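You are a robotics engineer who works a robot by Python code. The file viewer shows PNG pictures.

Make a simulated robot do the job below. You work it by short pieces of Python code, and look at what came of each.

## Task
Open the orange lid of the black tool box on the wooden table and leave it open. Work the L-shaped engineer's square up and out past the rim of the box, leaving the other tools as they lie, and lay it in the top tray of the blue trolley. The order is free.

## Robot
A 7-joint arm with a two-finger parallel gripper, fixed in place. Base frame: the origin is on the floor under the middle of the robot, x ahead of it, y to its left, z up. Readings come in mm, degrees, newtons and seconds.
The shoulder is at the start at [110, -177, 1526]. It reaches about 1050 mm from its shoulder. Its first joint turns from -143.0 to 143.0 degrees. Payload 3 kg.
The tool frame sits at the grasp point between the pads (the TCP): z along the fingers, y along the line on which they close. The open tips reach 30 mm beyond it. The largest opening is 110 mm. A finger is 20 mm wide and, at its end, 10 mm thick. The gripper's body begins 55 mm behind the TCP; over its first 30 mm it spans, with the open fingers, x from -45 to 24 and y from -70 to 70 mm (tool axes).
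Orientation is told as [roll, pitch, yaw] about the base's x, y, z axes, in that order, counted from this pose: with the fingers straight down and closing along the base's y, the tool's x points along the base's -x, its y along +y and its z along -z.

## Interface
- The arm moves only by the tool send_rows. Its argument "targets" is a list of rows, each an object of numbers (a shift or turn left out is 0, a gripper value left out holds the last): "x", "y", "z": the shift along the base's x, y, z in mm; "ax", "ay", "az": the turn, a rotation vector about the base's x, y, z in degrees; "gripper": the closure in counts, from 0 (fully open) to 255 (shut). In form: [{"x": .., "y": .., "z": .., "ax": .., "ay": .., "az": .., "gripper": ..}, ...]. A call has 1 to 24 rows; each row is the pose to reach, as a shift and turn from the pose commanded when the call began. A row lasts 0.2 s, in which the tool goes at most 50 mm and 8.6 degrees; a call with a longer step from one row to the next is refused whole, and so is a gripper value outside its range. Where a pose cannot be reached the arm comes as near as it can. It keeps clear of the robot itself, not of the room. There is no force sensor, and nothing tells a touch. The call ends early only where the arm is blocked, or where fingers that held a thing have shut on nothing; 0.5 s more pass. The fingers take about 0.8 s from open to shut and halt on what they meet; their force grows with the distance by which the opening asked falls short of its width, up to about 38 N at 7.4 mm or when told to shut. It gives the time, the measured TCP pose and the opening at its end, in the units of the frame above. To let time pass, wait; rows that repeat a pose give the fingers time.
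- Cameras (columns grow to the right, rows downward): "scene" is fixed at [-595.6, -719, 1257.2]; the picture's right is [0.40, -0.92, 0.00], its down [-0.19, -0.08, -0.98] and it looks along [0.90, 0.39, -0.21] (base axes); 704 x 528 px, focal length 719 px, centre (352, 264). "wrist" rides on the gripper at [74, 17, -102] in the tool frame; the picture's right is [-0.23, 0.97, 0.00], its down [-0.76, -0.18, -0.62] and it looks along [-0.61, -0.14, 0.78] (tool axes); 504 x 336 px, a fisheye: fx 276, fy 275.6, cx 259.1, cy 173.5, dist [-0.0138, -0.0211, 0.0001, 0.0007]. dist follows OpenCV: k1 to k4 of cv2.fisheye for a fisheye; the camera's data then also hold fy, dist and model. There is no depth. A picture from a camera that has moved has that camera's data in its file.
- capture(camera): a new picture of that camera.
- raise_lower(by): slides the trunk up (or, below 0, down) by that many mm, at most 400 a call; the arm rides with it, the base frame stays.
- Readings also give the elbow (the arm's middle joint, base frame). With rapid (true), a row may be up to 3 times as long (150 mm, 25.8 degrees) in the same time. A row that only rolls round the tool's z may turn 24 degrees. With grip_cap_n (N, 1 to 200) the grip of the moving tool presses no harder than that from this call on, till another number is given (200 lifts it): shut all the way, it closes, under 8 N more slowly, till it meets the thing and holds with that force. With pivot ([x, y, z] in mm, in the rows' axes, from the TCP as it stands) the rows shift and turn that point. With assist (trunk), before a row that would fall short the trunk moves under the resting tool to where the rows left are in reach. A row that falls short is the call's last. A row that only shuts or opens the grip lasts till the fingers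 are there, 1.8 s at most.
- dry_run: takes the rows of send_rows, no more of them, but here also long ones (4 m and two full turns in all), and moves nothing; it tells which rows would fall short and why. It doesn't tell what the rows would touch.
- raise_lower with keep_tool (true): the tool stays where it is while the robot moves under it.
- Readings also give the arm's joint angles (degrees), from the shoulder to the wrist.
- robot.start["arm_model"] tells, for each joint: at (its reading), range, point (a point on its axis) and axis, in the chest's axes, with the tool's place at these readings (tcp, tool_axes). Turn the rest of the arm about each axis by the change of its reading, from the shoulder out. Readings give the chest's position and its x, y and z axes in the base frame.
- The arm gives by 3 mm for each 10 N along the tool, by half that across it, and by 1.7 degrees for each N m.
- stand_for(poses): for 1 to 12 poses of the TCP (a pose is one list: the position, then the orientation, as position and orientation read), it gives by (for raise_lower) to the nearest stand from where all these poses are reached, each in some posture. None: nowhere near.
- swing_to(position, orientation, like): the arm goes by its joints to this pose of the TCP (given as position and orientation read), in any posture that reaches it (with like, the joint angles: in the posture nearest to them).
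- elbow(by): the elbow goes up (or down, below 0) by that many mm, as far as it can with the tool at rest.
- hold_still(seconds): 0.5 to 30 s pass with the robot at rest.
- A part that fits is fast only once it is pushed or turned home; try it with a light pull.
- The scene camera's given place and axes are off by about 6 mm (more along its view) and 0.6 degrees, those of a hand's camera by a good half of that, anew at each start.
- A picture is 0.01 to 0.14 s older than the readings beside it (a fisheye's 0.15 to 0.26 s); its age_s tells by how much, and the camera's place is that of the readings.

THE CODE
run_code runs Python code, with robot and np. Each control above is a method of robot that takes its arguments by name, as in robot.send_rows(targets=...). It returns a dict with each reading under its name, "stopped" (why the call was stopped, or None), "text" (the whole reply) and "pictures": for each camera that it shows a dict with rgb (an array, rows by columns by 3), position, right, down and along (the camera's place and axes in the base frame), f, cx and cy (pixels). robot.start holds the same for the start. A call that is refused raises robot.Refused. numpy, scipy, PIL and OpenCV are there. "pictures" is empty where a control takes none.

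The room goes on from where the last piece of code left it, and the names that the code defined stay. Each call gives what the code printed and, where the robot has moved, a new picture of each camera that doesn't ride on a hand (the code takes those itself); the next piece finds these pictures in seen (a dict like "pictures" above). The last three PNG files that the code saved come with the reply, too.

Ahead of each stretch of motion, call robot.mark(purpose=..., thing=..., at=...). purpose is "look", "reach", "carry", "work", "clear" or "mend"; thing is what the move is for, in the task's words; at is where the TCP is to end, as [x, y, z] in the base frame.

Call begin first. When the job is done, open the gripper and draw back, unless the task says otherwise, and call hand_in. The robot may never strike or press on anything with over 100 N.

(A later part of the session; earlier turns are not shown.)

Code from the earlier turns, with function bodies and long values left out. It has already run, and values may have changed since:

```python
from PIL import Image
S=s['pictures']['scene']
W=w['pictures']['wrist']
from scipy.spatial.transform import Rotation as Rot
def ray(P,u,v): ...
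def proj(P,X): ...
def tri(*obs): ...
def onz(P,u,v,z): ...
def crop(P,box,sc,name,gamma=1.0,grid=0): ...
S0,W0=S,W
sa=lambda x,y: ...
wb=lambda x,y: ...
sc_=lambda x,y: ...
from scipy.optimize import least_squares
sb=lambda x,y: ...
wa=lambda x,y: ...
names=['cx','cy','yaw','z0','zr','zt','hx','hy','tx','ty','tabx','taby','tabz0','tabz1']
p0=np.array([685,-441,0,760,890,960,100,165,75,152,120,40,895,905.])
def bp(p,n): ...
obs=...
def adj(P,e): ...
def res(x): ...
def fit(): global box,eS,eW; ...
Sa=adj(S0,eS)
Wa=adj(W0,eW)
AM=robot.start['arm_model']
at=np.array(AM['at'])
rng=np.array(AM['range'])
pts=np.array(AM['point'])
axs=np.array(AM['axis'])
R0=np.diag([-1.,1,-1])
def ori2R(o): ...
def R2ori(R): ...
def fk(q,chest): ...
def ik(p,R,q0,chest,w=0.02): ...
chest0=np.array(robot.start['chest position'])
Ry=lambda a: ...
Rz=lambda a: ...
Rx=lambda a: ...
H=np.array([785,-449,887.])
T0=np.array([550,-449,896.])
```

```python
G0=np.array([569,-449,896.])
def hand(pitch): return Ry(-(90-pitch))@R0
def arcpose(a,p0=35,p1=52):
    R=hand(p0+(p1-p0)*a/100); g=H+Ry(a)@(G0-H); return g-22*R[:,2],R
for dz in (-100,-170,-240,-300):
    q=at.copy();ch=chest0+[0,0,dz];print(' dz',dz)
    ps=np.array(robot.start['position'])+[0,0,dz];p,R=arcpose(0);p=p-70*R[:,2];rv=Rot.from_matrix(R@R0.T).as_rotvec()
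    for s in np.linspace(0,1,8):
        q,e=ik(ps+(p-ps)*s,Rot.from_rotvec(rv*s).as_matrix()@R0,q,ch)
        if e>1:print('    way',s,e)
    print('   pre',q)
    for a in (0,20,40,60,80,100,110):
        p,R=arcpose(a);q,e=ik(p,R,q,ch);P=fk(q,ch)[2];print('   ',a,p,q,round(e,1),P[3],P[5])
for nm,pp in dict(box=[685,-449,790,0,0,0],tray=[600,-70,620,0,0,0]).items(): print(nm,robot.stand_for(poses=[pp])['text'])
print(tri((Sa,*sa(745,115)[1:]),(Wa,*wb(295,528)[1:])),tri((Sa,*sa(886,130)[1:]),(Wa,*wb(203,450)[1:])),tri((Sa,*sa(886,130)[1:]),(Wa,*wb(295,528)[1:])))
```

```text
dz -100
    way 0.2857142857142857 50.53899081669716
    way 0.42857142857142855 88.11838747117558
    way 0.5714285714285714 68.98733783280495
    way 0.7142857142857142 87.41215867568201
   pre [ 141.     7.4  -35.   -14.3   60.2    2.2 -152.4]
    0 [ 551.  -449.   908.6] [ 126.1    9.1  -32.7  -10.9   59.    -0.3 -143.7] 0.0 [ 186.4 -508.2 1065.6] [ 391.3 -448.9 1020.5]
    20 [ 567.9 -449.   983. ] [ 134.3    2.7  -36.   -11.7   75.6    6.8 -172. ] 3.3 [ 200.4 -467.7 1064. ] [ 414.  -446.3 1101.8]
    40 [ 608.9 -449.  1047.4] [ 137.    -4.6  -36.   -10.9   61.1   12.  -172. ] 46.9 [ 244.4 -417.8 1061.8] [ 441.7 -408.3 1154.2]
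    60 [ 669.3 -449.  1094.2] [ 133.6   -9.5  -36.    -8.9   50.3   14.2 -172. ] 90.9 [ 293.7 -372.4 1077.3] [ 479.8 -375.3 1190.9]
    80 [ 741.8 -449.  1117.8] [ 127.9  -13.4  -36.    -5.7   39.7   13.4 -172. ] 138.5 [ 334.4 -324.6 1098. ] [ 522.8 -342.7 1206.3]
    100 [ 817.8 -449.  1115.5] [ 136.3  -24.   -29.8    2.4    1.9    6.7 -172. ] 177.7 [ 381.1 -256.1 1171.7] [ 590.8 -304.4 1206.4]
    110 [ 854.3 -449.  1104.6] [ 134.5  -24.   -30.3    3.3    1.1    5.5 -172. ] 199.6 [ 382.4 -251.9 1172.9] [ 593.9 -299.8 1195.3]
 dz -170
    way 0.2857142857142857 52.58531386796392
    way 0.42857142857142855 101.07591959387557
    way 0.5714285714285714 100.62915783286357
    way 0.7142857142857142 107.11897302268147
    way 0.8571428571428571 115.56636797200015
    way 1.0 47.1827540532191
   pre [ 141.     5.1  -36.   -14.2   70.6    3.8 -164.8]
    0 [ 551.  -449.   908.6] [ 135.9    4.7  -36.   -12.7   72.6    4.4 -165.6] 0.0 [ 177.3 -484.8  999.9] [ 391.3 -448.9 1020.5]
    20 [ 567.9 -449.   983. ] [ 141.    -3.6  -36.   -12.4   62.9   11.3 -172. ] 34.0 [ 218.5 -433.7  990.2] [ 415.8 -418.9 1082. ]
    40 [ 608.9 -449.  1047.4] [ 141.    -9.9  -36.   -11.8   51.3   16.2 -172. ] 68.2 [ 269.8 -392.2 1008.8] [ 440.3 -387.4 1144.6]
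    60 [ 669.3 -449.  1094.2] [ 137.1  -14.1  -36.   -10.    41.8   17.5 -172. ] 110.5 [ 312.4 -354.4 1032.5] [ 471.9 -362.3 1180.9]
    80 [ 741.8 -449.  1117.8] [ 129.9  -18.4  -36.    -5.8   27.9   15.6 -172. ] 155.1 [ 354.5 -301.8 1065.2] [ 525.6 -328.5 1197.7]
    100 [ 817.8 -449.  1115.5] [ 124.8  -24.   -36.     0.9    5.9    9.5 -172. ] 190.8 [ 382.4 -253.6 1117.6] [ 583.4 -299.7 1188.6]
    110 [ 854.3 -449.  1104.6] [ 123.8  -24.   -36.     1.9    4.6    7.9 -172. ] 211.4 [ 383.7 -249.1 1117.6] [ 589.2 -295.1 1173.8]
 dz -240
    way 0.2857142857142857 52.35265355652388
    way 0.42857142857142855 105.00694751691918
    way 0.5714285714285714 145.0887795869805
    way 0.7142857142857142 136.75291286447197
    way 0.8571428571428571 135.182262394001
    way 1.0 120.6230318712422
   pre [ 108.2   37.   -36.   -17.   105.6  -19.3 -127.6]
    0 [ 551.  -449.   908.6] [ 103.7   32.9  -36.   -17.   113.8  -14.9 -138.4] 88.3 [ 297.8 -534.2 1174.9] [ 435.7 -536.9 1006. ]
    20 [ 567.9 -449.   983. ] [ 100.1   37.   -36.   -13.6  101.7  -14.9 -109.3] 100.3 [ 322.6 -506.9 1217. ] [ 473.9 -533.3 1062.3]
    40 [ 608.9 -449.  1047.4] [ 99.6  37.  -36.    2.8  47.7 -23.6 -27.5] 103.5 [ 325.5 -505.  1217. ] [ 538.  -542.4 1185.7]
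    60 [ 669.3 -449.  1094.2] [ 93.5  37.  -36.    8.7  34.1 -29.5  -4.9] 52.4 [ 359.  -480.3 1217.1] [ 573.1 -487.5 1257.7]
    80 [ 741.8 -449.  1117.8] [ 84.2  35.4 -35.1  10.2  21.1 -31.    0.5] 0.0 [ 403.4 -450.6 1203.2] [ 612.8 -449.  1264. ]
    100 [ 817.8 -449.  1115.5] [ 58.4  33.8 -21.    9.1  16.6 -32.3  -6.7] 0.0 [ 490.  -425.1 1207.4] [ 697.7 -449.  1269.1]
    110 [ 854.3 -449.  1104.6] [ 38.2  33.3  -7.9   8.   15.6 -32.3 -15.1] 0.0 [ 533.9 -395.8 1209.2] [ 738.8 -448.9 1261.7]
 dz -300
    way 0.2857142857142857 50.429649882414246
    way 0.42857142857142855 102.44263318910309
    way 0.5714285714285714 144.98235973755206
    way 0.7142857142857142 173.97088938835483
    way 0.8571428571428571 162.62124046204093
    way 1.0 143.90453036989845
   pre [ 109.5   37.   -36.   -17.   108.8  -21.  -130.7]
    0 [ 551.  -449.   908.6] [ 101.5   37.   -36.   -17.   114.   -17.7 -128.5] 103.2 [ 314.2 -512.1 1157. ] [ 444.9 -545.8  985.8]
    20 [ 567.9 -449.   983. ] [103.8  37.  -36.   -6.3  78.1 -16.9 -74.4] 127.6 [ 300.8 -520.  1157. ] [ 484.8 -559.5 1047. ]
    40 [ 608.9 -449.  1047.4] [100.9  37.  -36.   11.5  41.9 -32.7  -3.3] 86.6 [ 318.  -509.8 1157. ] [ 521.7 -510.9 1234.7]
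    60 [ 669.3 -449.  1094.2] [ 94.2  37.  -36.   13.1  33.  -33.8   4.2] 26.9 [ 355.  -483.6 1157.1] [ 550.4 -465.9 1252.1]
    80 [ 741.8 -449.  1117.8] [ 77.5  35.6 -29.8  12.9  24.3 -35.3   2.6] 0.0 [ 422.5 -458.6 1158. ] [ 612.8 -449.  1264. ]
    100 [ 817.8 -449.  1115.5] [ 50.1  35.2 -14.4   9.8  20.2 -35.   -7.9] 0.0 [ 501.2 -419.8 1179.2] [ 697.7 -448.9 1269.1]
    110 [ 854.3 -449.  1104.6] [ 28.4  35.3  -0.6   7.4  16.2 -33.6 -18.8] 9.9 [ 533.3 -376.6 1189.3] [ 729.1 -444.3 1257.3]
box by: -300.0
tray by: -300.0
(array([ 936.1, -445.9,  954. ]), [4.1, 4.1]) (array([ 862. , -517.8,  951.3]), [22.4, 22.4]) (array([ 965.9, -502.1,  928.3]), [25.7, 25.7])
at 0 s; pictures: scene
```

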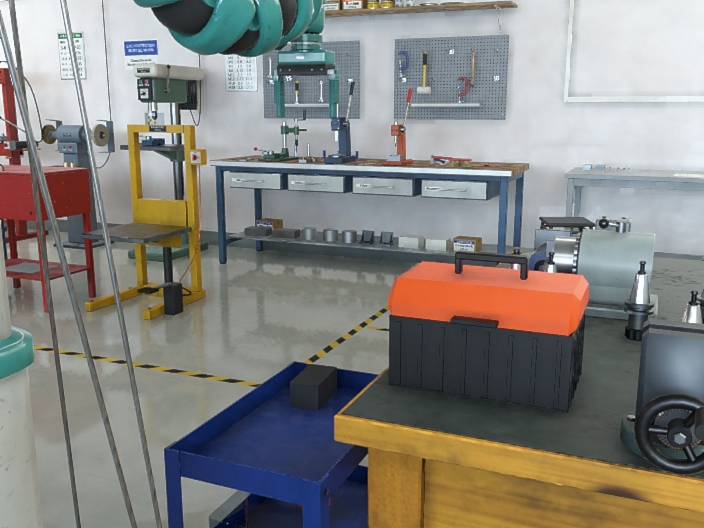

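```python
cur={'p':np.array(robot.start['position']),'R':ori2R(robot.start['orientation'])}
def mkrows(poses,base=None):
    b=base or cur;rows=[]
    for t in poses:
        p,R=t[0],t[1]
        d=np.array(p)-b['p'];rv=np.degrees(Rot.from_matrix(R@b['R'].T).as_rotvec())
        r=dict(x=d[0],y=d[1],z=d[2],ax=rv[0],ay=rv[1],az=rv[2]);r={k:round(float(v),2) for k,v in r.items()}
        if len(t)>2 and t[2] is not None:r['gripper']=int(t[2])
        rows.append(r)
    return rows
def slerp(Ra,Rb,s): return Rot.from_rotvec(Rot.from_matrix(Rb@Ra.T).as_rotvec()*s).as_matrix()@Ra
def bez(P,s):
    P=[np.array(p,float) for p in P]
    while len(P)>1:P=[a+(b-a)*s for a,b in zip(P,P[1:])]
    return P[0]
for p0_,p1_ in ((35,50),(45,50),(45,40),(55,50)):
    p,R=arcpose(0,p0_,p1_);pre=p-70*R[:,2]
    way=[(bez([cur['p'],[620,-400,1130],pre],s),slerp(cur['R'],R,s)) for s in np.linspace(0,1,9)[1:]]
    arc=[arcpose(a,p0_,p1_) for a in range(0,111,10)]
    print(p0_,p1_,robot.dry_run(targets=mkrows(way+arc))['text'])
    q=at.copy()
    for i,(p,R) in enumerate(way+arc):
        q,e=ik(p,R,q,chest0)
        if p0_==45 and p1_==50: print(i,p,q,round(e,1))
```

```text
35 50 would fall short: row 2, 3, 4, 5, 6, 7, 8, 9, 10, 11, 12, 13, 14, 15, 16, 17, 18, 19 (row 2: joint 3, 6 at its end (1 is at the shoulder); short by 92.0 mm and 7.0 degrees; another posture of the arm reaches the last pose; with assist the robot looks for a place from which the rows are in reach)
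45 50 would fall short: row 2, 3, 4, 5, 6, 7, 8, 9, 10, 11, 12, 13, 14, 15, 16, 17, 18, 19 (row 2: joint 3, 6 at its end (1 is at the shoulder); short by 82.0 mm and 6.0 degrees; another posture of the arm reaches the last pose; with assist the robot looks for a place from which the rows are in reach)
0 [ 726.  -121.2 1231.2] [ 44.3  37.  -32.9   2.3  17.7 -34.   25.5] 0.0
1 [ 691.9 -197.6 1195.7] [ 55.5  37.  -36.    0.5  18.4 -30.1  18.2] 30.0
2 [ 658.7 -264.2 1159.2] [ 61.   37.  -36.   -4.2  21.  -22.5   5.9] 52.7
3 [ 626.2 -320.9 1121.7] [ 53.4  37.  -24.6 -17.   52.4  -7.4 -50.1] 27.0
4 [ 594.5 -367.8 1083.1] [ 77.5  36.4 -36.  -15.8  74.5  -6.7 -71. ] 16.8
5 [ 563.5 -404.7 1043.4] [ 90.6  29.3 -36.  -13.9  65.5  -3.2 -82.2] 23.2
6 [ 533.3 -431.8 1002.8] [ 115.3   16.2  -36.   -13.2   68.6    2.4 -127.3] 0.1
7 [ 503.9 -449.   961.1] [ 121.1   13.2  -31.9  -12.    49.5    0.3 -124.3] 0.0
8 [ 553.4 -449.   911.6] [ 107.2   13.2  -26.9   -8.6   48.4   -1.7 -119.8] 0.0
9 [ 558.4 -449.   949.1] [ 107.2   15.5  -30.    -9.9   51.1   -0.9 -114.2] 0.0
10 [ 569.8 -449.   985.2] [ 105.8   18.3  -32.7  -10.7   56.7   -0.9 -109.5] 0.0
11 [ 587.3 -449.  1018.8] [ 103.    21.6  -34.8  -11.1   63.9   -1.6 -105.1] 0.0
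12 [ 610.3 -449.  1048.8] [ 98.5  25.4 -35.7 -11.3  70.7  -2.9 -99.7] 0.0
13 [ 638.2 -449.  1074.5] [ 92.1  28.9 -34.7 -11.4  74.8  -4.4 -93.6] 0.0
14 [ 670.1 -449.  1094.9] [ 83.7  31.2 -31.4 -11.7  75.5  -5.6 -88.6] 0.0
15 [ 705.  -449.  1109.5] [ 73.   32.3 -25.6 -12.   72.7  -6.5 -85.1] 0.0
16 [ 741.9 -449.  1117.9] [ 59.2  32.6 -16.6 -12.1  65.5  -7.4 -81.4] 0.0
17 [ 779.7 -449.  1119.7] [ 43.   32.4  -6.3  -9.8  45.6  -9.8 -64.7] 0.0
18 [ 817.2 -449.  1115. ] [ 33.7  31.3  -1.7  -5.6  30.9 -13.2 -48.7] 0.0
19 [ 853.3 -449.  1103.9] [ 28.7  28.8  -0.    0.   22.5 -17.7 -36.9] 0.0
45 40 would fall short: row 2, 3, 4, 5, 6, 7, 8, 9, 10, 11, 12, 13, 14, 15, 16, 17, 18, 19, 20 (row 2: joint 3, 6 at its end (1 is at the shoulder); short by 82.0 mm and 6.0 degrees; another posture of the arm reaches the last pose; with assist the robot looks for a place from which the rows are in reach)
55 50 would fall short: row 2, 3, 4, 5, 6, 7, 8, 9, 10, 11, 12, 13, 14, 15, 16, 17, 18, 19 (row 2: joint 3, 6 at its end (1 is at the shoulder); short by 78.0 mm and 4.0 degrees; another posture of the arm reaches the last pose; with assist the robot looks for a place from which the rows are in reach)
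at 0 s; pictures: scene
```

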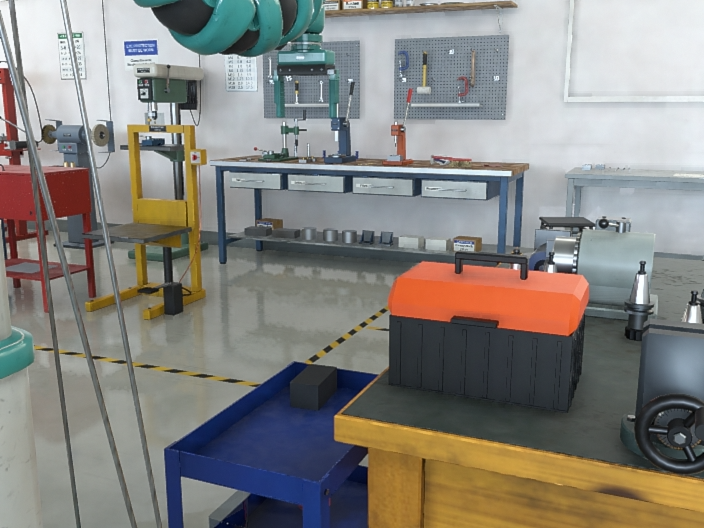

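```python
for p0_,p1_ in ((45,50),(52,50),(60,50)):
  for c1,c2,ex in (([760,-350,1130],[640,-449,1080],1.5),([740,-150,1080],[600,-400,1060],1.5),([700,-50,1000],[540,-250,960],1)):
    p,R=arcpose(0,p0_,p1_);pre=p-60*R[:,2]
    way=[(bez([cur['p'],c1,c2,pre],s),slerp(cur['R'],R,s**ex)) for s in np.linspace(0,1,11)[1:]]
    arc=[arcpose(a,p0_,p1_) for a in range(0,111,10)]
    print(p0_,p1_,c1,robot.dry_run(targets=mkrows(way+arc))['text'])
print(robot.dry_run(targets=mkrows(way[:1])))
```

```text
45 50 [760, -350, 1130] would fall short: row 4, 5 (row 4: joint 3, 6 at its end (1 is at the shoulder); short by 52.0 mm and 3.0 degrees; another posture of the arm reaches the last pose; with assist the robot looks for a place from which the rows are in reach)
45 50 [740, -150, 1080] would fall short: row 3, 4, 5, 6, 7, 8, 9, 10, 11, 12, 13, 14, 15, 16, 17, 18, 19 (row 3: joint 3, 6 at its end (1 is at the shoulder); short by 40.0 mm and 2.0 degrees; another posture of the arm reaches the last pose; with assist the robot looks for a place from which the rows are in reach)
45 50 [700, -50, 1000] would fall short: row 2, 3 (row 2: joint 3, 6 at its end (1 is at the shoulder); short by 22.0 mm and 1.0 degrees; another posture of the arm reaches the last pose; with assist the robot looks for a place from which the rows are in reach)
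52 50 [760, -350, 1130] would fall short: row 4, 5 (row 4: joint 3, 6 at its end (1 is at the shoulder); short by 39.0 mm and 2.0 degrees; another posture of the arm reaches the last pose; with assist the robot looks for a place from which the rows are in reach)
52 50 [740, -150, 1080] would fall short: row 3, 4, 5, 6, 7, 8, 9, 10, 11, 12, 13, 14, 15, 16, 17, 18, 19 (row 3: joint 3, 6 at its end (1 is at the shoulder); short by 32.0 mm and 2.0 degrees; another posture of the arm reaches the last pose; with assist the robot looks for a place from which the rows are in reach)
52 50 [700, -50, 1000] would fall short: row 2, 3 (row 2: joint 3, 6 at its end (1 is at the shoulder); short by 11.0 mm and 1.0 degrees; another posture of the arm reaches the last pose; with assist the robot looks for a place from which the rows are in reach)
60 50 [760, -350, 1130] would fall short: row 5 (row 5: joint 3, 6 at its end (1 is at the shoulder); short by 57.0 mm and 4.0 degrees; another posture of the arm reaches the last pose; with assist the robot looks for a place from which the rows are in reach)
60 50 [740, -150, 1080] would fall short: row 3, 4, 5, 6, 7, 8, 9, 10, 11, 12, 13, 14, 15, 16, 17, 18, 19 (row 3: joint 3, 6 at its end (1 is at the shoulder); short by 22.0 mm and 1.0 degrees; another posture of the arm reaches the last pose; with assist the robot looks for a place from which the rows are in reach)
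60 50 [700, -50, 1000] would fall short: row 3, 4 (row 3: joint 3, 6 at its end (1 is at the shoulder); short by 64.0 mm and 4.0 degrees; another posture of the arm reaches the last pose; with assist the robot looks for a place from which the rows are in reach)
{'stopped': None, 'text': 'every row is in reach', 'every row is in reach': '', 'pictures': {}}
at 0 s; pictures: scene
```

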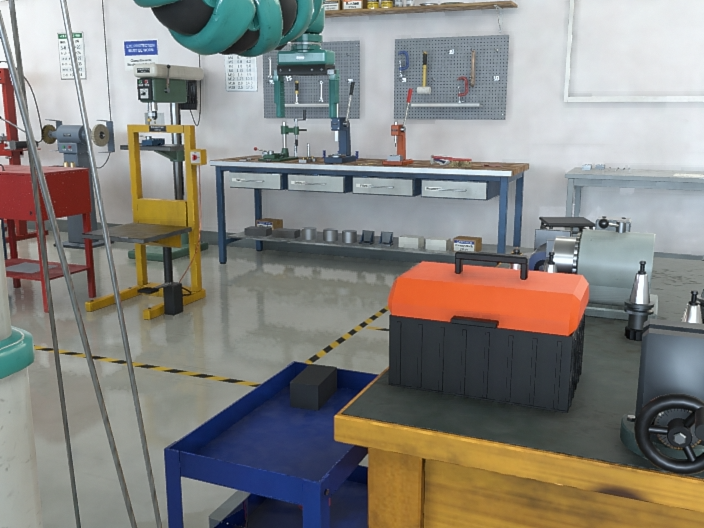

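```python
for p0_,p1_ in ((45,50),(52,50)):
  for c1,c2,ex in (([830,-250,1130],[720,-449,1070],1.3),([800,-200,1130],[720,-449,1070],1.3),([830,-250,1130],[720,-449,1070],1.0),([780,-80,1050],[600,-300,1000],1.0),([780,-80,1050],[600,-300,1000],1.5)):
    p,R=arcpose(0,p0_,p1_);pre=p-60*R[:,2]
    way=[(bez([cur['p'],c1,c2,pre],s),slerp(cur['R'],R,s**ex)) for s in np.linspace(0,1,13)[1:]]
    arc=[arcpose(a,p0_,p1_) for a in range(0,111,10)]
    print(p0_,p1_,c1,ex,robot.dry_run(targets=mkrows(way+arc))['text'][:150])
    q=at.copy();es=[]
    for i,(p,R) in enumerate(way+arc):
        q,e=ik(p,R,q,chest0);es.append(round(e))
        if p0_==52 and c1[0]==830 and ex==1.3: print('    ',p,q)
    print('   ',es)
```

```text
45 50 [830, -250, 1130] 1.3 every row is in reach
    [0, 0, 0, 0, 0, 0, 0, 0, 0, 0, 0, 0, 0, 0, 0, 0, 0, 0, 0, 0, 0, 0, 0, 0]
45 50 [800, -200, 1130] 1.3 every row is in reach
    [0, 0, 0, 0, 0, 0, 0, 0, 0, 0, 0, 0, 0, 0, 0, 0, 0, 0, 0, 0, 0, 0, 0, 0]
45 50 [830, -250, 1130] 1.0 every row is in reach
    [0, 0, 0, 0, 0, 0, 0, 0, 0, 0, 0, 0, 0, 0, 0, 0, 0, 0, 0, 0, 0, 0, 0, 0]
45 50 [780, -80, 1050] 1.0 every row is in reach
    [0, 0, 0, 0, 0, 0, 5, 0, 0, 0, 0, 0, 0, 0, 0, 0, 0, 0, 0, 0, 0, 0, 0, 0]
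45 50 [780, -80, 1050] 1.5 every row is in reach
    [0, 0, 0, 0, 0, 0, 0, 0, 0, 0, 0, 0, 0, 0, 0, 0, 0, 0, 0, 0, 0, 0, 0, 0]
52 50 [830, -250, 1130] 1.3 every row is in reach
     [ 774.4  -88.2 1233.2] [ 19.3  34.9 -17.9   1.4   8.6 -35.3  18.2]
     [ 780.9 -140.2 1203.5] [ 25.5  34.4 -19.5   0.5   7.6 -32.9  14.4]
     [ 780.5 -190.3 1176.1] [ 32.6  33.9 -21.7  -0.3   7.  -30.4  11.3]
     [ 773.5 -237.8 1150.6] [ 39.8  33.5 -24.1  -1.2   6.6 -27.8   8.4]
     [ 760.3 -282.1 1126.4] [ 46.5  33.2 -26.2  -2.4   6.7 -24.7   5.2]
     [ 741.2 -322.6 1103.3] [ 52.1  33.2 -27.6  -4.2   7.7 -21.1   1.2]
     [ 716.4 -358.6 1080.7] [ 56.7  33.1 -28.2  -6.3   9.7 -17.1  -4.2]
     [ 686.3 -389.4 1058.2] [ 61.1  32.7 -28.4  -8.5  12.9 -12.9 -11.7]
     [ 651.1 -414.5 1035.3] [ 67.1  31.7 -29.2 -10.2  17.6  -9.  -21.8]
     [ 611.2 -433.3 1011.8] [ 76.3  29.9 -31.2 -11.1  22.8  -5.9 -34.1]
     [ 566.9 -445.   987. ] [ 88.   26.9 -33.7 -11.5  24.8  -3.3 -46.6]
     [ 518.5 -449.   960.6] [100.5  22.5 -34.9 -11.8  20.9  -1.2 -58.6]
     [ 555.5 -449.   913.3] [ 90.4  20.3 -28.1  -9.8  18.4  -1.7 -62.1]
     [ 560.2 -449.   950.7] [ 92.5  22.4 -30.9 -10.6  25.9  -1.8 -63.4]
     [ 571.4 -449.   986.6] [ 93.7  24.6 -33.3 -10.9  35.5  -2.6 -66.4]
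     [ 588.7 -449.  1020. ] [ 93.3  27.  -34.7 -11.1  46.   -3.6 -69.8]
     [ 611.5 -449.  1049.9] [ 90.8  29.4 -34.8 -11.1  55.1  -4.8 -72.1]
     [ 639.2 -449.  1075.3] [ 85.9  31.4 -33.2 -11.3  60.6  -5.9 -72.3]
     [ 670.9 -449.  1095.6] [ 78.5  32.7 -29.6 -11.4  61.5  -6.8 -71. ]
     [ 705.6 -449.  1110.1] [ 68.9  33.2 -24.  -11.3  57.7  -7.5 -67.9]
     [ 742.3 -449.  1118.2] [ 57.6  33.1 -17.  -10.5  48.8  -8.6 -61.5]
     [ 779.9 -449.  1119.9] [ 47.1  32.5 -10.7  -8.4  37.  -10.5 -51.4]
     [ 817.2 -449.  1115. ] [ 39.2  31.2  -6.4  -5.   27.6 -13.2 -42.3]
     [ 853.1 -449.  1103.7] [ 32.9  28.8  -3.1  -0.1  21.3 -17.1 -34.9]
    [0, 0, 0, 0, 0, 0, 0, 0, 0, 0, 0, 0, 0, 0, 0, 0, 0, 0, 0, 0, 0, 0, 0, 0]
52 50 [800, -200, 1130] 1.3 every row is in reach
    [0, 0, 0, 0, 0, 0, 0, 0, 0, 0, 0, 0, 0, 0, 0, 0, 0, 0, 0, 0, 0, 0, 0, 0]
52 50 [830, -250, 1130] 1.0 every row is in reach
    [0, 0, 0, 0, 0, 0, 0, 0, 0, 0, 0, 0, 0, 0, 0, 0, 0, 0, 0, 0, 0, 0, 0, 0]
52 50 [780, -80, 1050] 1.0 every row is in reach
    [0, 0, 0, 0, 0, 0, 0, 0, 0, 0, 0, 0, 0, 0, 0, 0, 0, 0, 0, 0, 0, 0, 0, 0]
52 50 [780, -80, 1050] 1.5 every row is in reach
    [0, 0, 0, 0, 0, 0, 0, 0, 0, 0, 0, 0, 0, 0, 0, 0, 0, 0, 0, 0, 0, 0, 0, 0]
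at 0 s; pictures: scene
```

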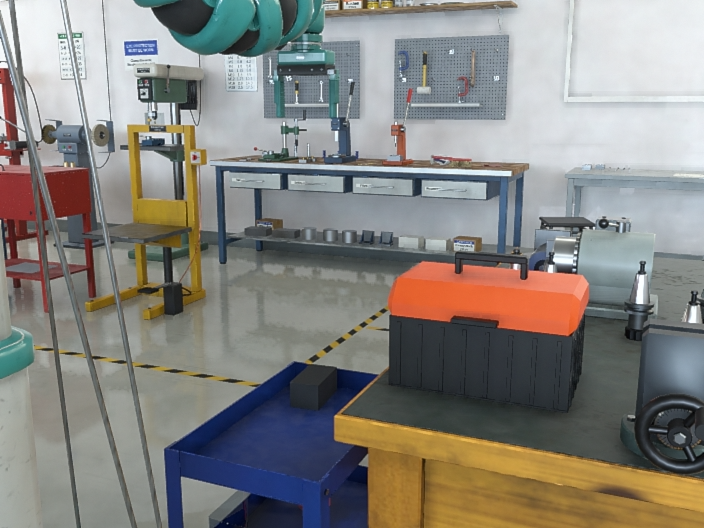

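```python
def sample(fn,vmax=45,amax=7.5,ease=(1,1),N=400):
    ss=np.linspace(0,1,N+1);T=[fn(s) for s in ss];c=[0]
    for a,b in zip(T,T[1:]):
        c.append(c[-1]+max(np.linalg.norm(b[0]-a[0])/vmax,np.degrees(Rot.from_matrix(b[1]@a[1].T).magnitude())/amax,1e-9))
    c=np.array(c);L=c[-1];n=1
    while True:
        w=np.ones(n)
        if ease[0]:w=np.minimum(w,0.45+0.35*np.arange(n))
        if ease[1]:w=np.minimum(w,0.35+0.35*np.arange(n)[::-1])
        if w.sum()>=L:break
        n+=1
    return [fn(float(np.interp(u,c,ss))) for u in np.cumsum(w)/w.sum()*L]
log=[]
def go(poses,check=True,**kw):
    global last
    for i in range(0,len(poses),24):
        ch=poses[i:i+24];rows=mkrows(ch)
        if check:
            t=robot.dry_run(targets=rows)['text']
            if 'every row' not in t: print('NOT SENT',t);return None
        last=robot.send_rows(targets=rows,**kw)
        if last['stopped']:
            print('STOPPED',last['text']);cur['p']=np.array(last['position']);cur['R']=ori2R(last['orientation']);return None
        cur['p']=np.array(ch[-1][0],float);cur['R']=ch[-1][1]
    print(last['text']);print('aim',cur['p'],R2ori(cur['R']));return last
def snap():
    s=robot.capture(camera='scene');w=robot.capture(camera='wrist')
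    log.append((s['pictures']['scene'],w['pictures']['wrist'],last));return log[-1][:2]
p,Rg=arcpose(0,45,50);pre=p-60*Rg[:,2];a0=cur['p'].copy();Ra=cur['R'].copy()
way=sample(lambda s:(bez([a0,[800,-200,1130],[715,-449,1080],pre],s),slerp(Ra,Rg,s**1.3)))
print(len(way))
robot.mark(purpose='reach',thing='orange lid of the tool box (front tab)',at=[float(v) for v in p])
go(way)
S1,W1=snap()
crop(W1,(0,0,504,336),3,'a.png',0.7);crop(S1,(380,200,600,420),6,'b.png',0.7)
```

```text
16
time_s: 5.4
position: [508.8, -448.3, 955.3]
orientation: [-0.1, -44.8, 0.1]
gripper_width: 110.1
joint angles: [61.5, -1.0, -28.4, 31.7, -14.3, -34.6, -80.4]
elbow: [311.5, -229.7, 1103.4]
joints allow a turn about the tool's z of: [260.0, -160.0]
trunk travel left (down, up): [-832.0, 58.0]
chest position: [1.3, -2.8, 1440.3]
chest axes: [[1.0, 0.0, -0.001], [0.0, 1.0, 0.0019], [0.001, -0.0019, 1.0]]
aim [ 511. -449.  954.] [  0. -45.  -0.]
at 5 s; pictures: scene, a.png, b.png
```

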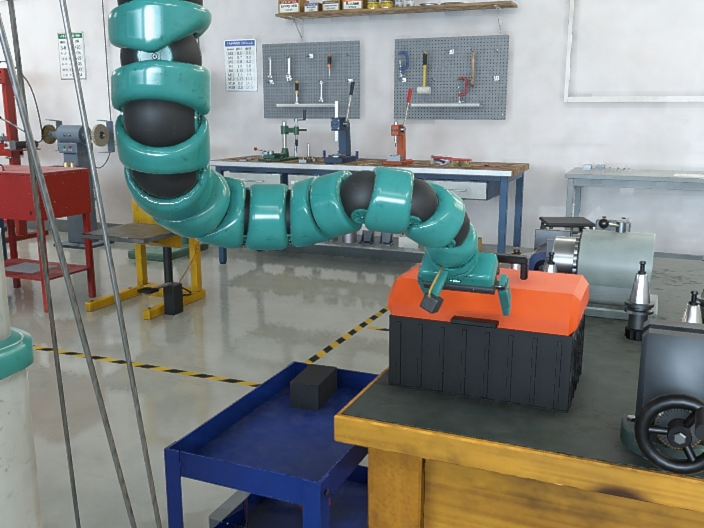

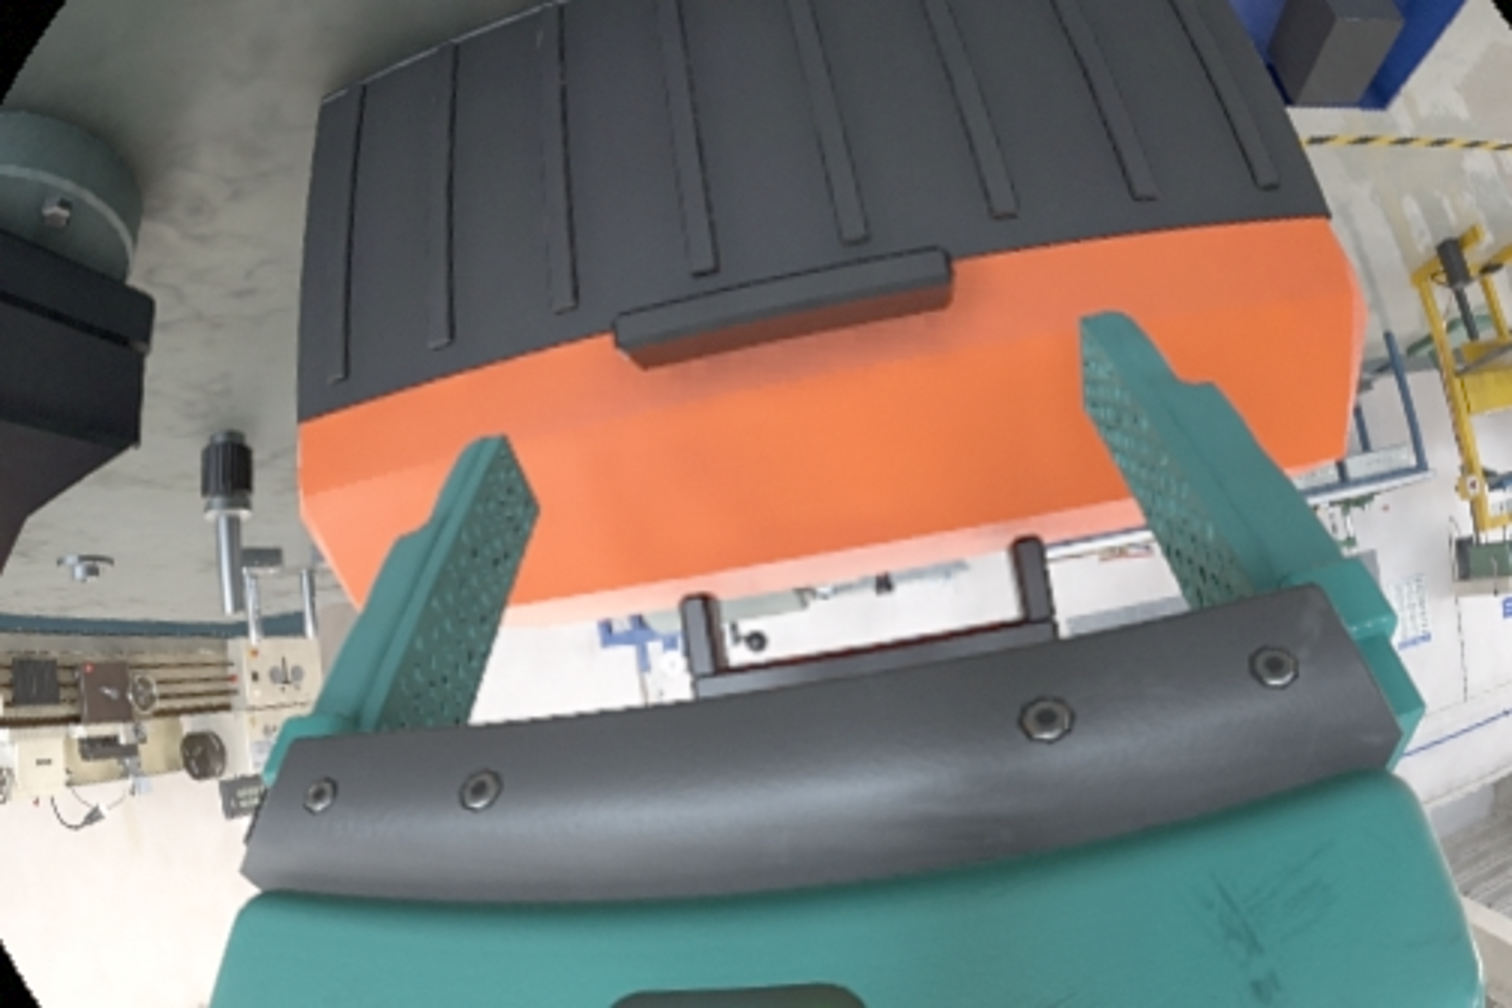

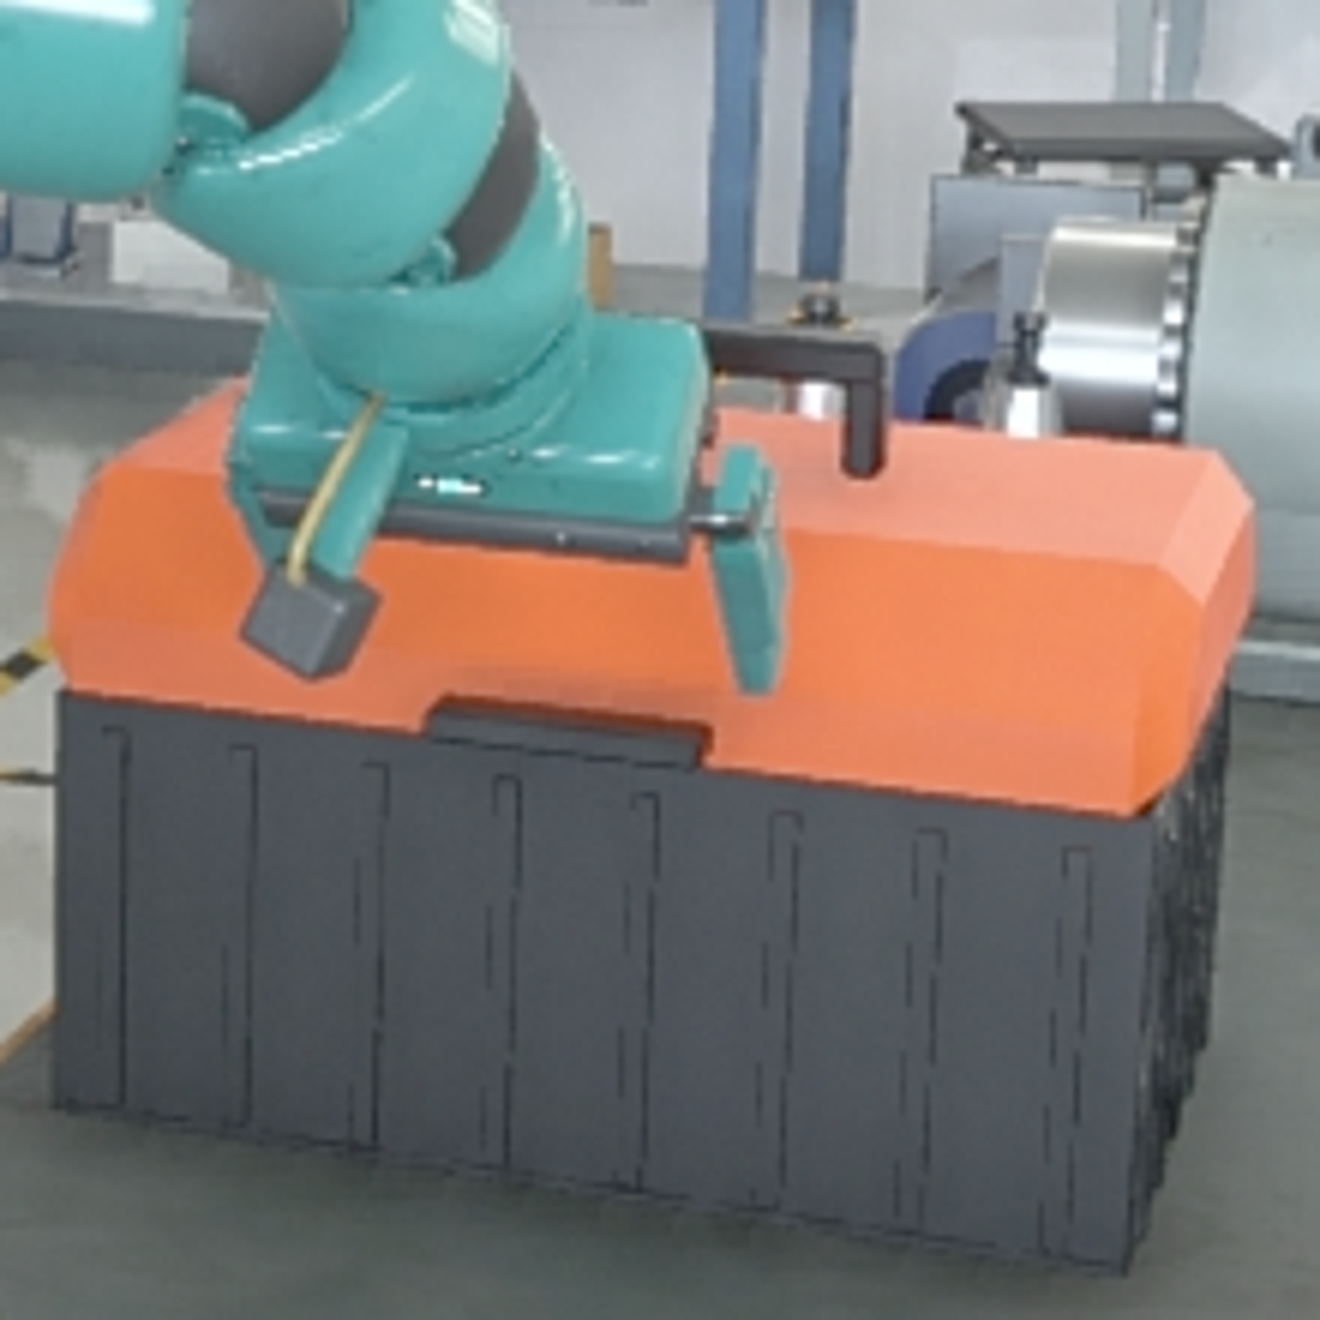

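```python
crop(W1,(190,70,330,135),10,'a.png',0.6)
crop(W1,(130,90,400,190),5,'b.png',0.8)
Rm=ori2R(last['orientation']);pm=np.array(last['position'])
for l in ([10,55,30],[-10,55,30],[10,-55,30],[-10,-55,30],[10,65,30],[10,-65,30]): print(l,(proj(W1,pm+Rm@l)+.5)*3,(proj(adj(S1,eS),pm+Rm@l)+.5-[380,200])*6)
```

```text
[10, 55, 30] [[1064.6  290.6]] [[334.2 650.6]]
[-10, 55, 30] [[1070.1  386.3]] [[349.8 589.3]]
[10, -55, 30] [[484.9 411.4]] [[729.6 693.3]]
[-10, -55, 30] [[524.  492.1]] [[742.5 629.4]]
[10, 65, 30] [[1116.2  283.1]] [[299.6 646.8]]
[10, -65, 30] [[442.3 422.9]] [[767.  697.3]]
at 5 s; pictures: a.png, b.png
```

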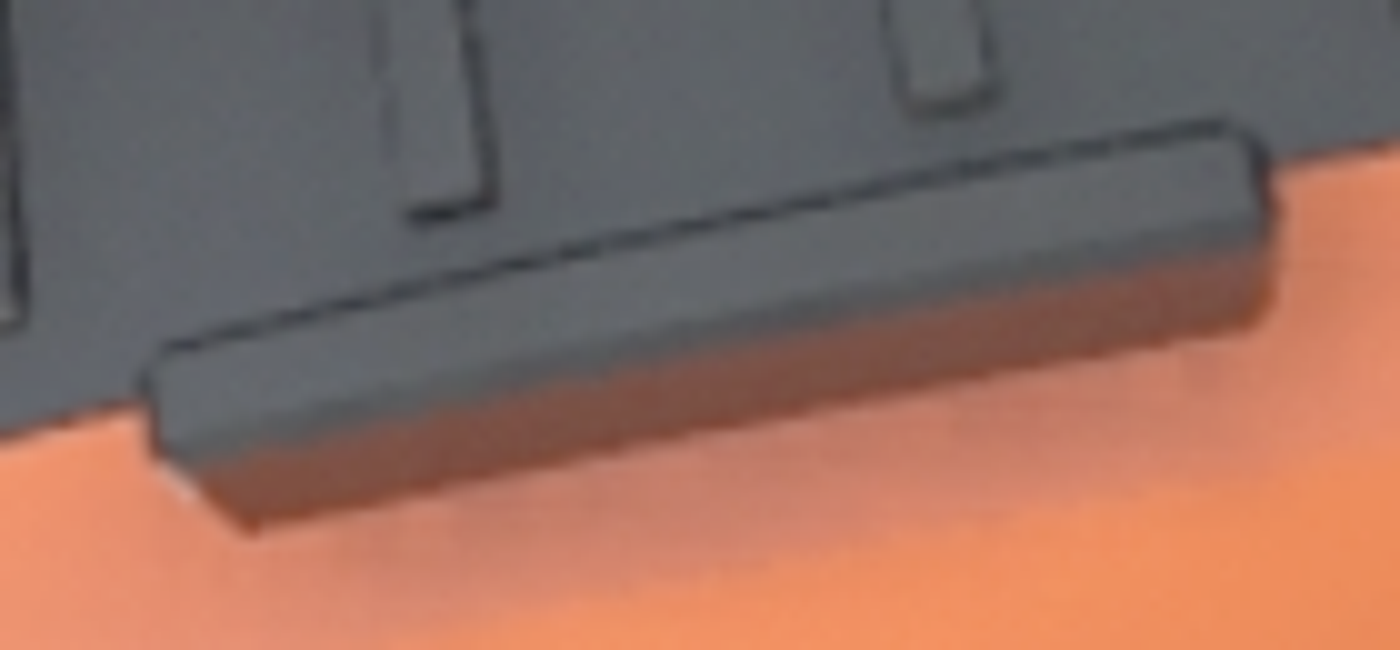

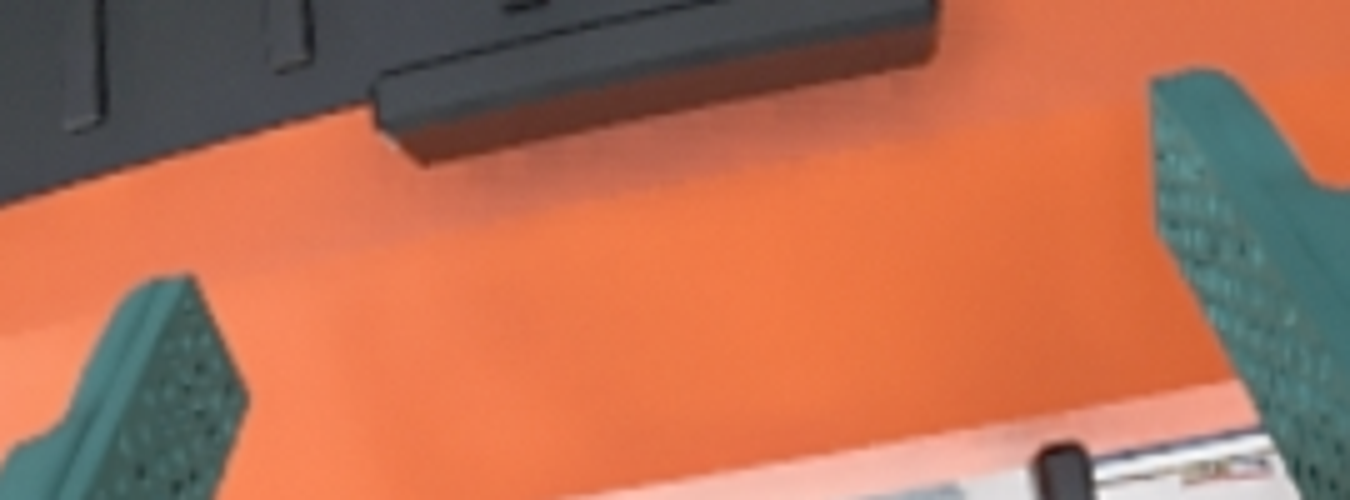

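```python
w1a=lambda x,y:(190+x/10-.5,70+y/10-.5)
w3=lambda x,y:(x/3-.5,y/3-.5)
w1b=lambda x,y:(130+x/5-.5,90+y/5-.5)
obs=obs[:20]
obs+=[('W',W1,n,w1a(*xy)) for n,xy in dict(tabT_FR=(160,465),tabB_FR=(142,358),tabT_FL=(1268,215),tabB_FL=(1250,122),tabT_BR=(240,535),tabT_BL=(1272,318)).items()]
obs+=[('W',W1,n,w3(*xy)) for n,xy in dict(rim_FR=(298,424),rim_FL=(1331,216),bot_FR=(321,95)).items()]
tipobs=[('W',W1,[1,55],w1b(1150,76)),('W',W1,[-1,55],w1b(1157,232)),('W',W1,[1,-55],w1b(191,272)),('W',W1,[-1,-55],w1b(250,400)),('S',S1,[1,-59.5],(380+756/6-.5,200+694/6-.5))]
pm1,Rm1=pm,Rm
def res(x):
    p=x[:len(names)];es=x[-12:-6];ew=x[-6:];r=[];tl,tw=x[len(names):len(names)+2]
    for c,P,n,uv in obs:
        r+=list((proj(adj(P,es if c=='S' else ew),bp(p,n))[0]-uv)/0.7)
    for c,P,l,uv in tipobs:
        r+=list((proj(adj(P,es if c=='S' else ew),pm1+Rm1@[l[0]*tw,l[1],tl])[0]-uv)/0.8)
    r+=[(tl-30)/2,(tw-10)/1]
    r+=list(es/[4,4,7,.4,.4,.4])+list(ew/[2.5,2.5,3.5,.25,.25,.25])
    return np.array(r)
f=least_squares(res,np.r_[box,30,10,eS,eW],loss='soft_l1',f_scale=2)
sd=np.sqrt(np.diag(np.linalg.inv(f.jac.T@f.jac)))
for n,v,s in zip(names+['tl','tw'],f.x,sd):print(n,round(v,1),'+-',round(s,1))
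eS=f.x[-12:-6];eW=f.x[-6:];box=f.x[:len(names)];print(eS.round(2).tolist(),eW.round(2).tolist());print(f.fun)
```

```text
cx 678.7 +- 1.5
cy -449.6 +- 0.5
yaw 0.1 +- 0.2
z0 756.1 +- 1.4
zr 889.3 +- 1.1
zt 953.7 +- 1.3
hx 101.1 +- 1.2
hy 158.4 +- 0.8
tx 74.7 +- 0.8
ty 153.0 +- 0.8
tabx 121.5 +- 1.1
taby 39.6 +- 0.3
tabz0 894.5 +- 1.1
tabz1 901.9 +- 1.0
tl 29.1 +- 1.5
tw 9.8 +- 0.3
[0.39, 0.47, 1.75, -0.32, 0.25, 0.15] [-2.65, -3.48, -2.46, -0.02, -0.2, -0.08]
[-0.   0.5  0.   0.3 -0.2 -0.1 -1.3  0.4 -0.   0.1  0.3  0.5 -0.  -0.1  0.1 -0.3 -0.8 -0.3 -0.5 -0.4  1.   0.3  1.1  0.1  0.3 -0.7  1.7 -0.5 -0.9
 -0.4  0.4 -0.8 -0.4  0.1 -0.1  0.9 -0.   0.4  0.3  0.3 -0.6 -1.9  0.5 -0.2  0.7  0.6 -0.1  0.1  1.1 -0.6 -1.   0.9 -0.4  0.1  0.6 -0.2 -0.1  0.5
 -0.2  0.4 -0.3 -0.4 -0.5 -0.2  0.4  0.2 -1.7  0.2 -0.4 -0.2  0.1  0.1  0.2 -0.8  0.6  0.4 -1.1 -1.4 -0.7 -0.1 -0.8 -0.3]
at 5 s; pictures: none, as the robot has not moved
```

```python
H=np.array([780,-449.6,889.3]);G0=np.array([563,-449.6,898.2])
def arcpose(a,p0=45,p1=50):
    R=hand(p0+(p1-p0)*a/100); g=H+Ry(a)@(G0-H); return g-22.5*R[:,2],R
cur['p']=np.array(last['position'])
p,Rg=arcpose(0);a0=cur['p'].copy()
print(robot.dry_run(targets=mkrows([arcpose(a) for a in range(0,111,10)]))['text'])
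way=sample(lambda s:(a0+(p-a0)*s,Rg,30),vmax=28)
go(way,grip_cap_n=16)
print(np.array(last['position'])-p)
if np.linalg.norm(np.array(last['position'])-p)<2.5:
    go([(p,Rg,255)],grip_cap_n=16)
S2,W2=snap()
crop(W2,(0,0,504,336),3,'a.png',0.7);crop(S2,(420,280,540,360),10,'b.png',0.7)
```

```text
every row is in reach
time_s: 6.7
position: [547.0, -448.5, 913.4]
orientation: [0.0, -44.7, 0.1]
gripper_width: 97.7
joint angles: [67.4, -0.7, -27.7, 27.3, -11.9, -30.5, -79.3]
elbow: [318.9, -239.1, 1084.1]
joints allow a turn about the tool's z of: [260.0, -150.0]
trunk travel left (down, up): [-832.0, 58.0]
chest position: [0.8, -2.6, 1440.3]
chest axes: [[1.0, -0.0001, -0.0007], [0.0001, 1.0, 0.0017], [0.0007, -0.0017, 1.0]]
aim [ 547.1 -449.6  914.1] [  0. -45.   0.]
[-0.1  1.1 -0.7]
time_s: 8.3
position: [547.1, -450.1, 912.5]
orientation: [-0.2, -44.9, 0.1]
gripper_width: 79.7
joint angles: [67.5, -0.7, -27.7, 27.2, -11.7, -30.4, -79.3]
elbow: [318.9, -239.1, 1084.1]
joints allow a turn about the tool's z of: [260.0, -150.0]
trunk travel left (down, up): [-832.0, 58.0]
chest position: [1.4, -3.2, 1440.3]
chest axes: [[1.0, -0.0001, -0.0011], [0.0001, 1.0, 0.0022], [0.0011, -0.0022, 1.0]]
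aim [ 547.1 -449.6  914.1] [  0. -45.   0.]
at 8 s; pictures: scene, a.png, b.png
```

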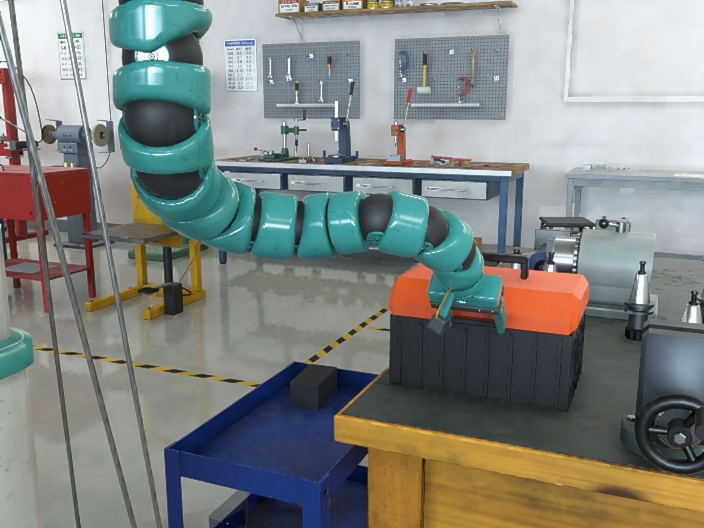

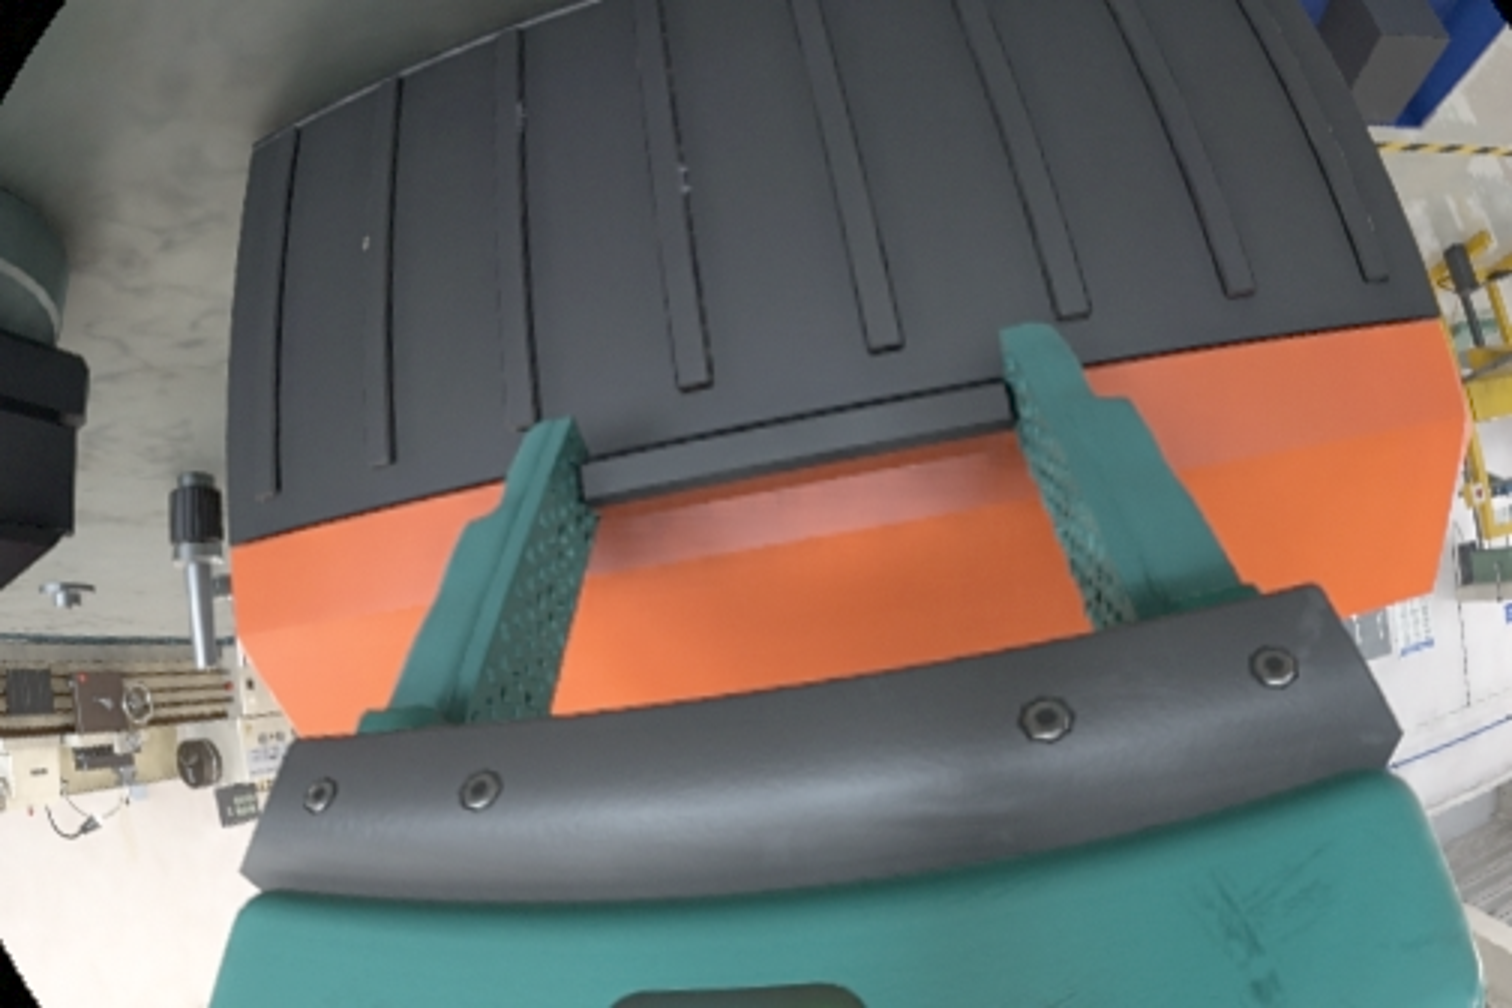

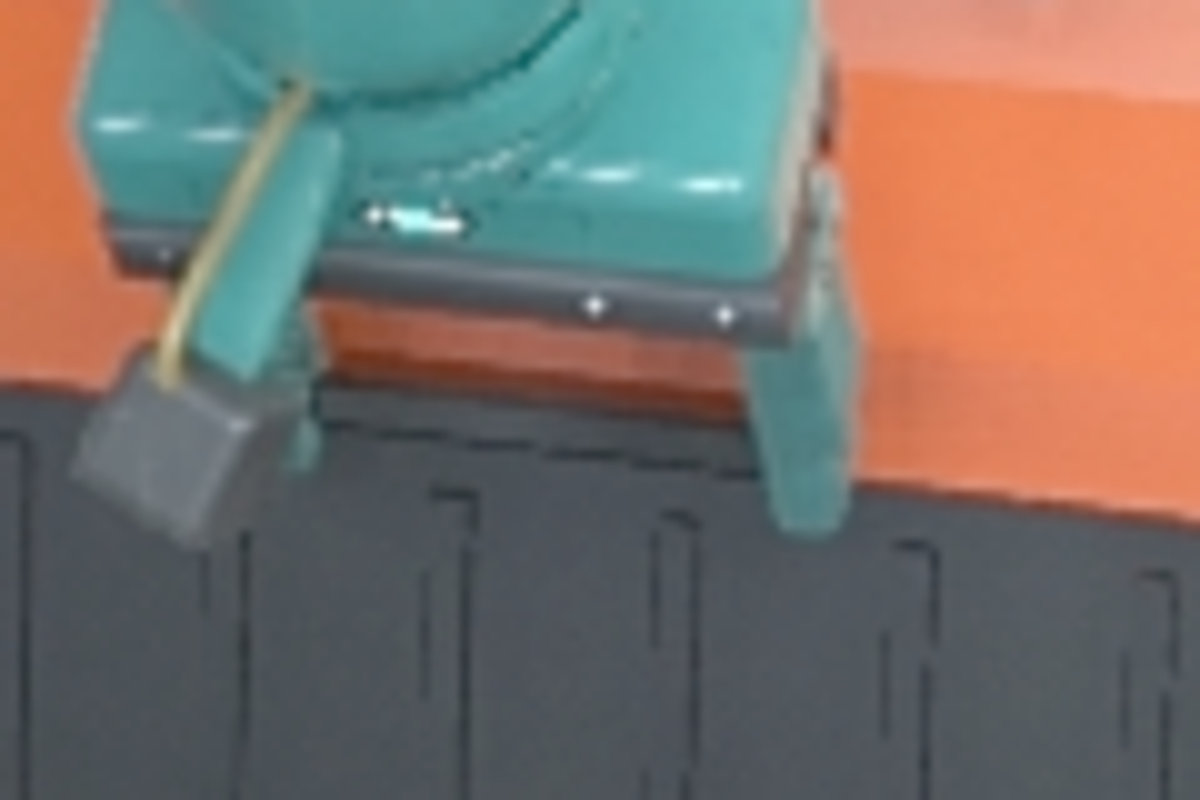

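```python
robot.mark(purpose='work',thing='orange lid of the tool box',at=[float(v) for v in arcpose(100)[0]])
go(sample(lambda s:arcpose(50*s),vmax=20))
S3,W3=snap()
crop(W3,(0,0,504,336),3,'a.png',0.7);crop(S3,(370,150,620,420),5,'b.png',0.6)
```

```text
time_s: 11.0
position: [632.7, -449.9, 1077.7]
orientation: [0.0, -42.0, -0.1]
gripper_width: 79.9
joint angles: [52.1, 7.1, -30.6, 28.9, -30.2, -35.2, -60.4]
elbow: [392.5, -256.0, 1183.4]
joints allow a turn about the tool's z of: [230.0, -160.0]
trunk travel left (down, up): [-832.0, 58.0]
chest position: [2.1, -3.2, 1440.3]
chest axes: [[1.0, 0.0, -0.0014], [0.0, 1.0, 0.0022], [0.0014, -0.0022, 1.0]]
aim [ 632.1 -449.6 1077.8] [  0.  -42.5   0. ]
at 11 s; pictures: scene, a.png, b.png
```

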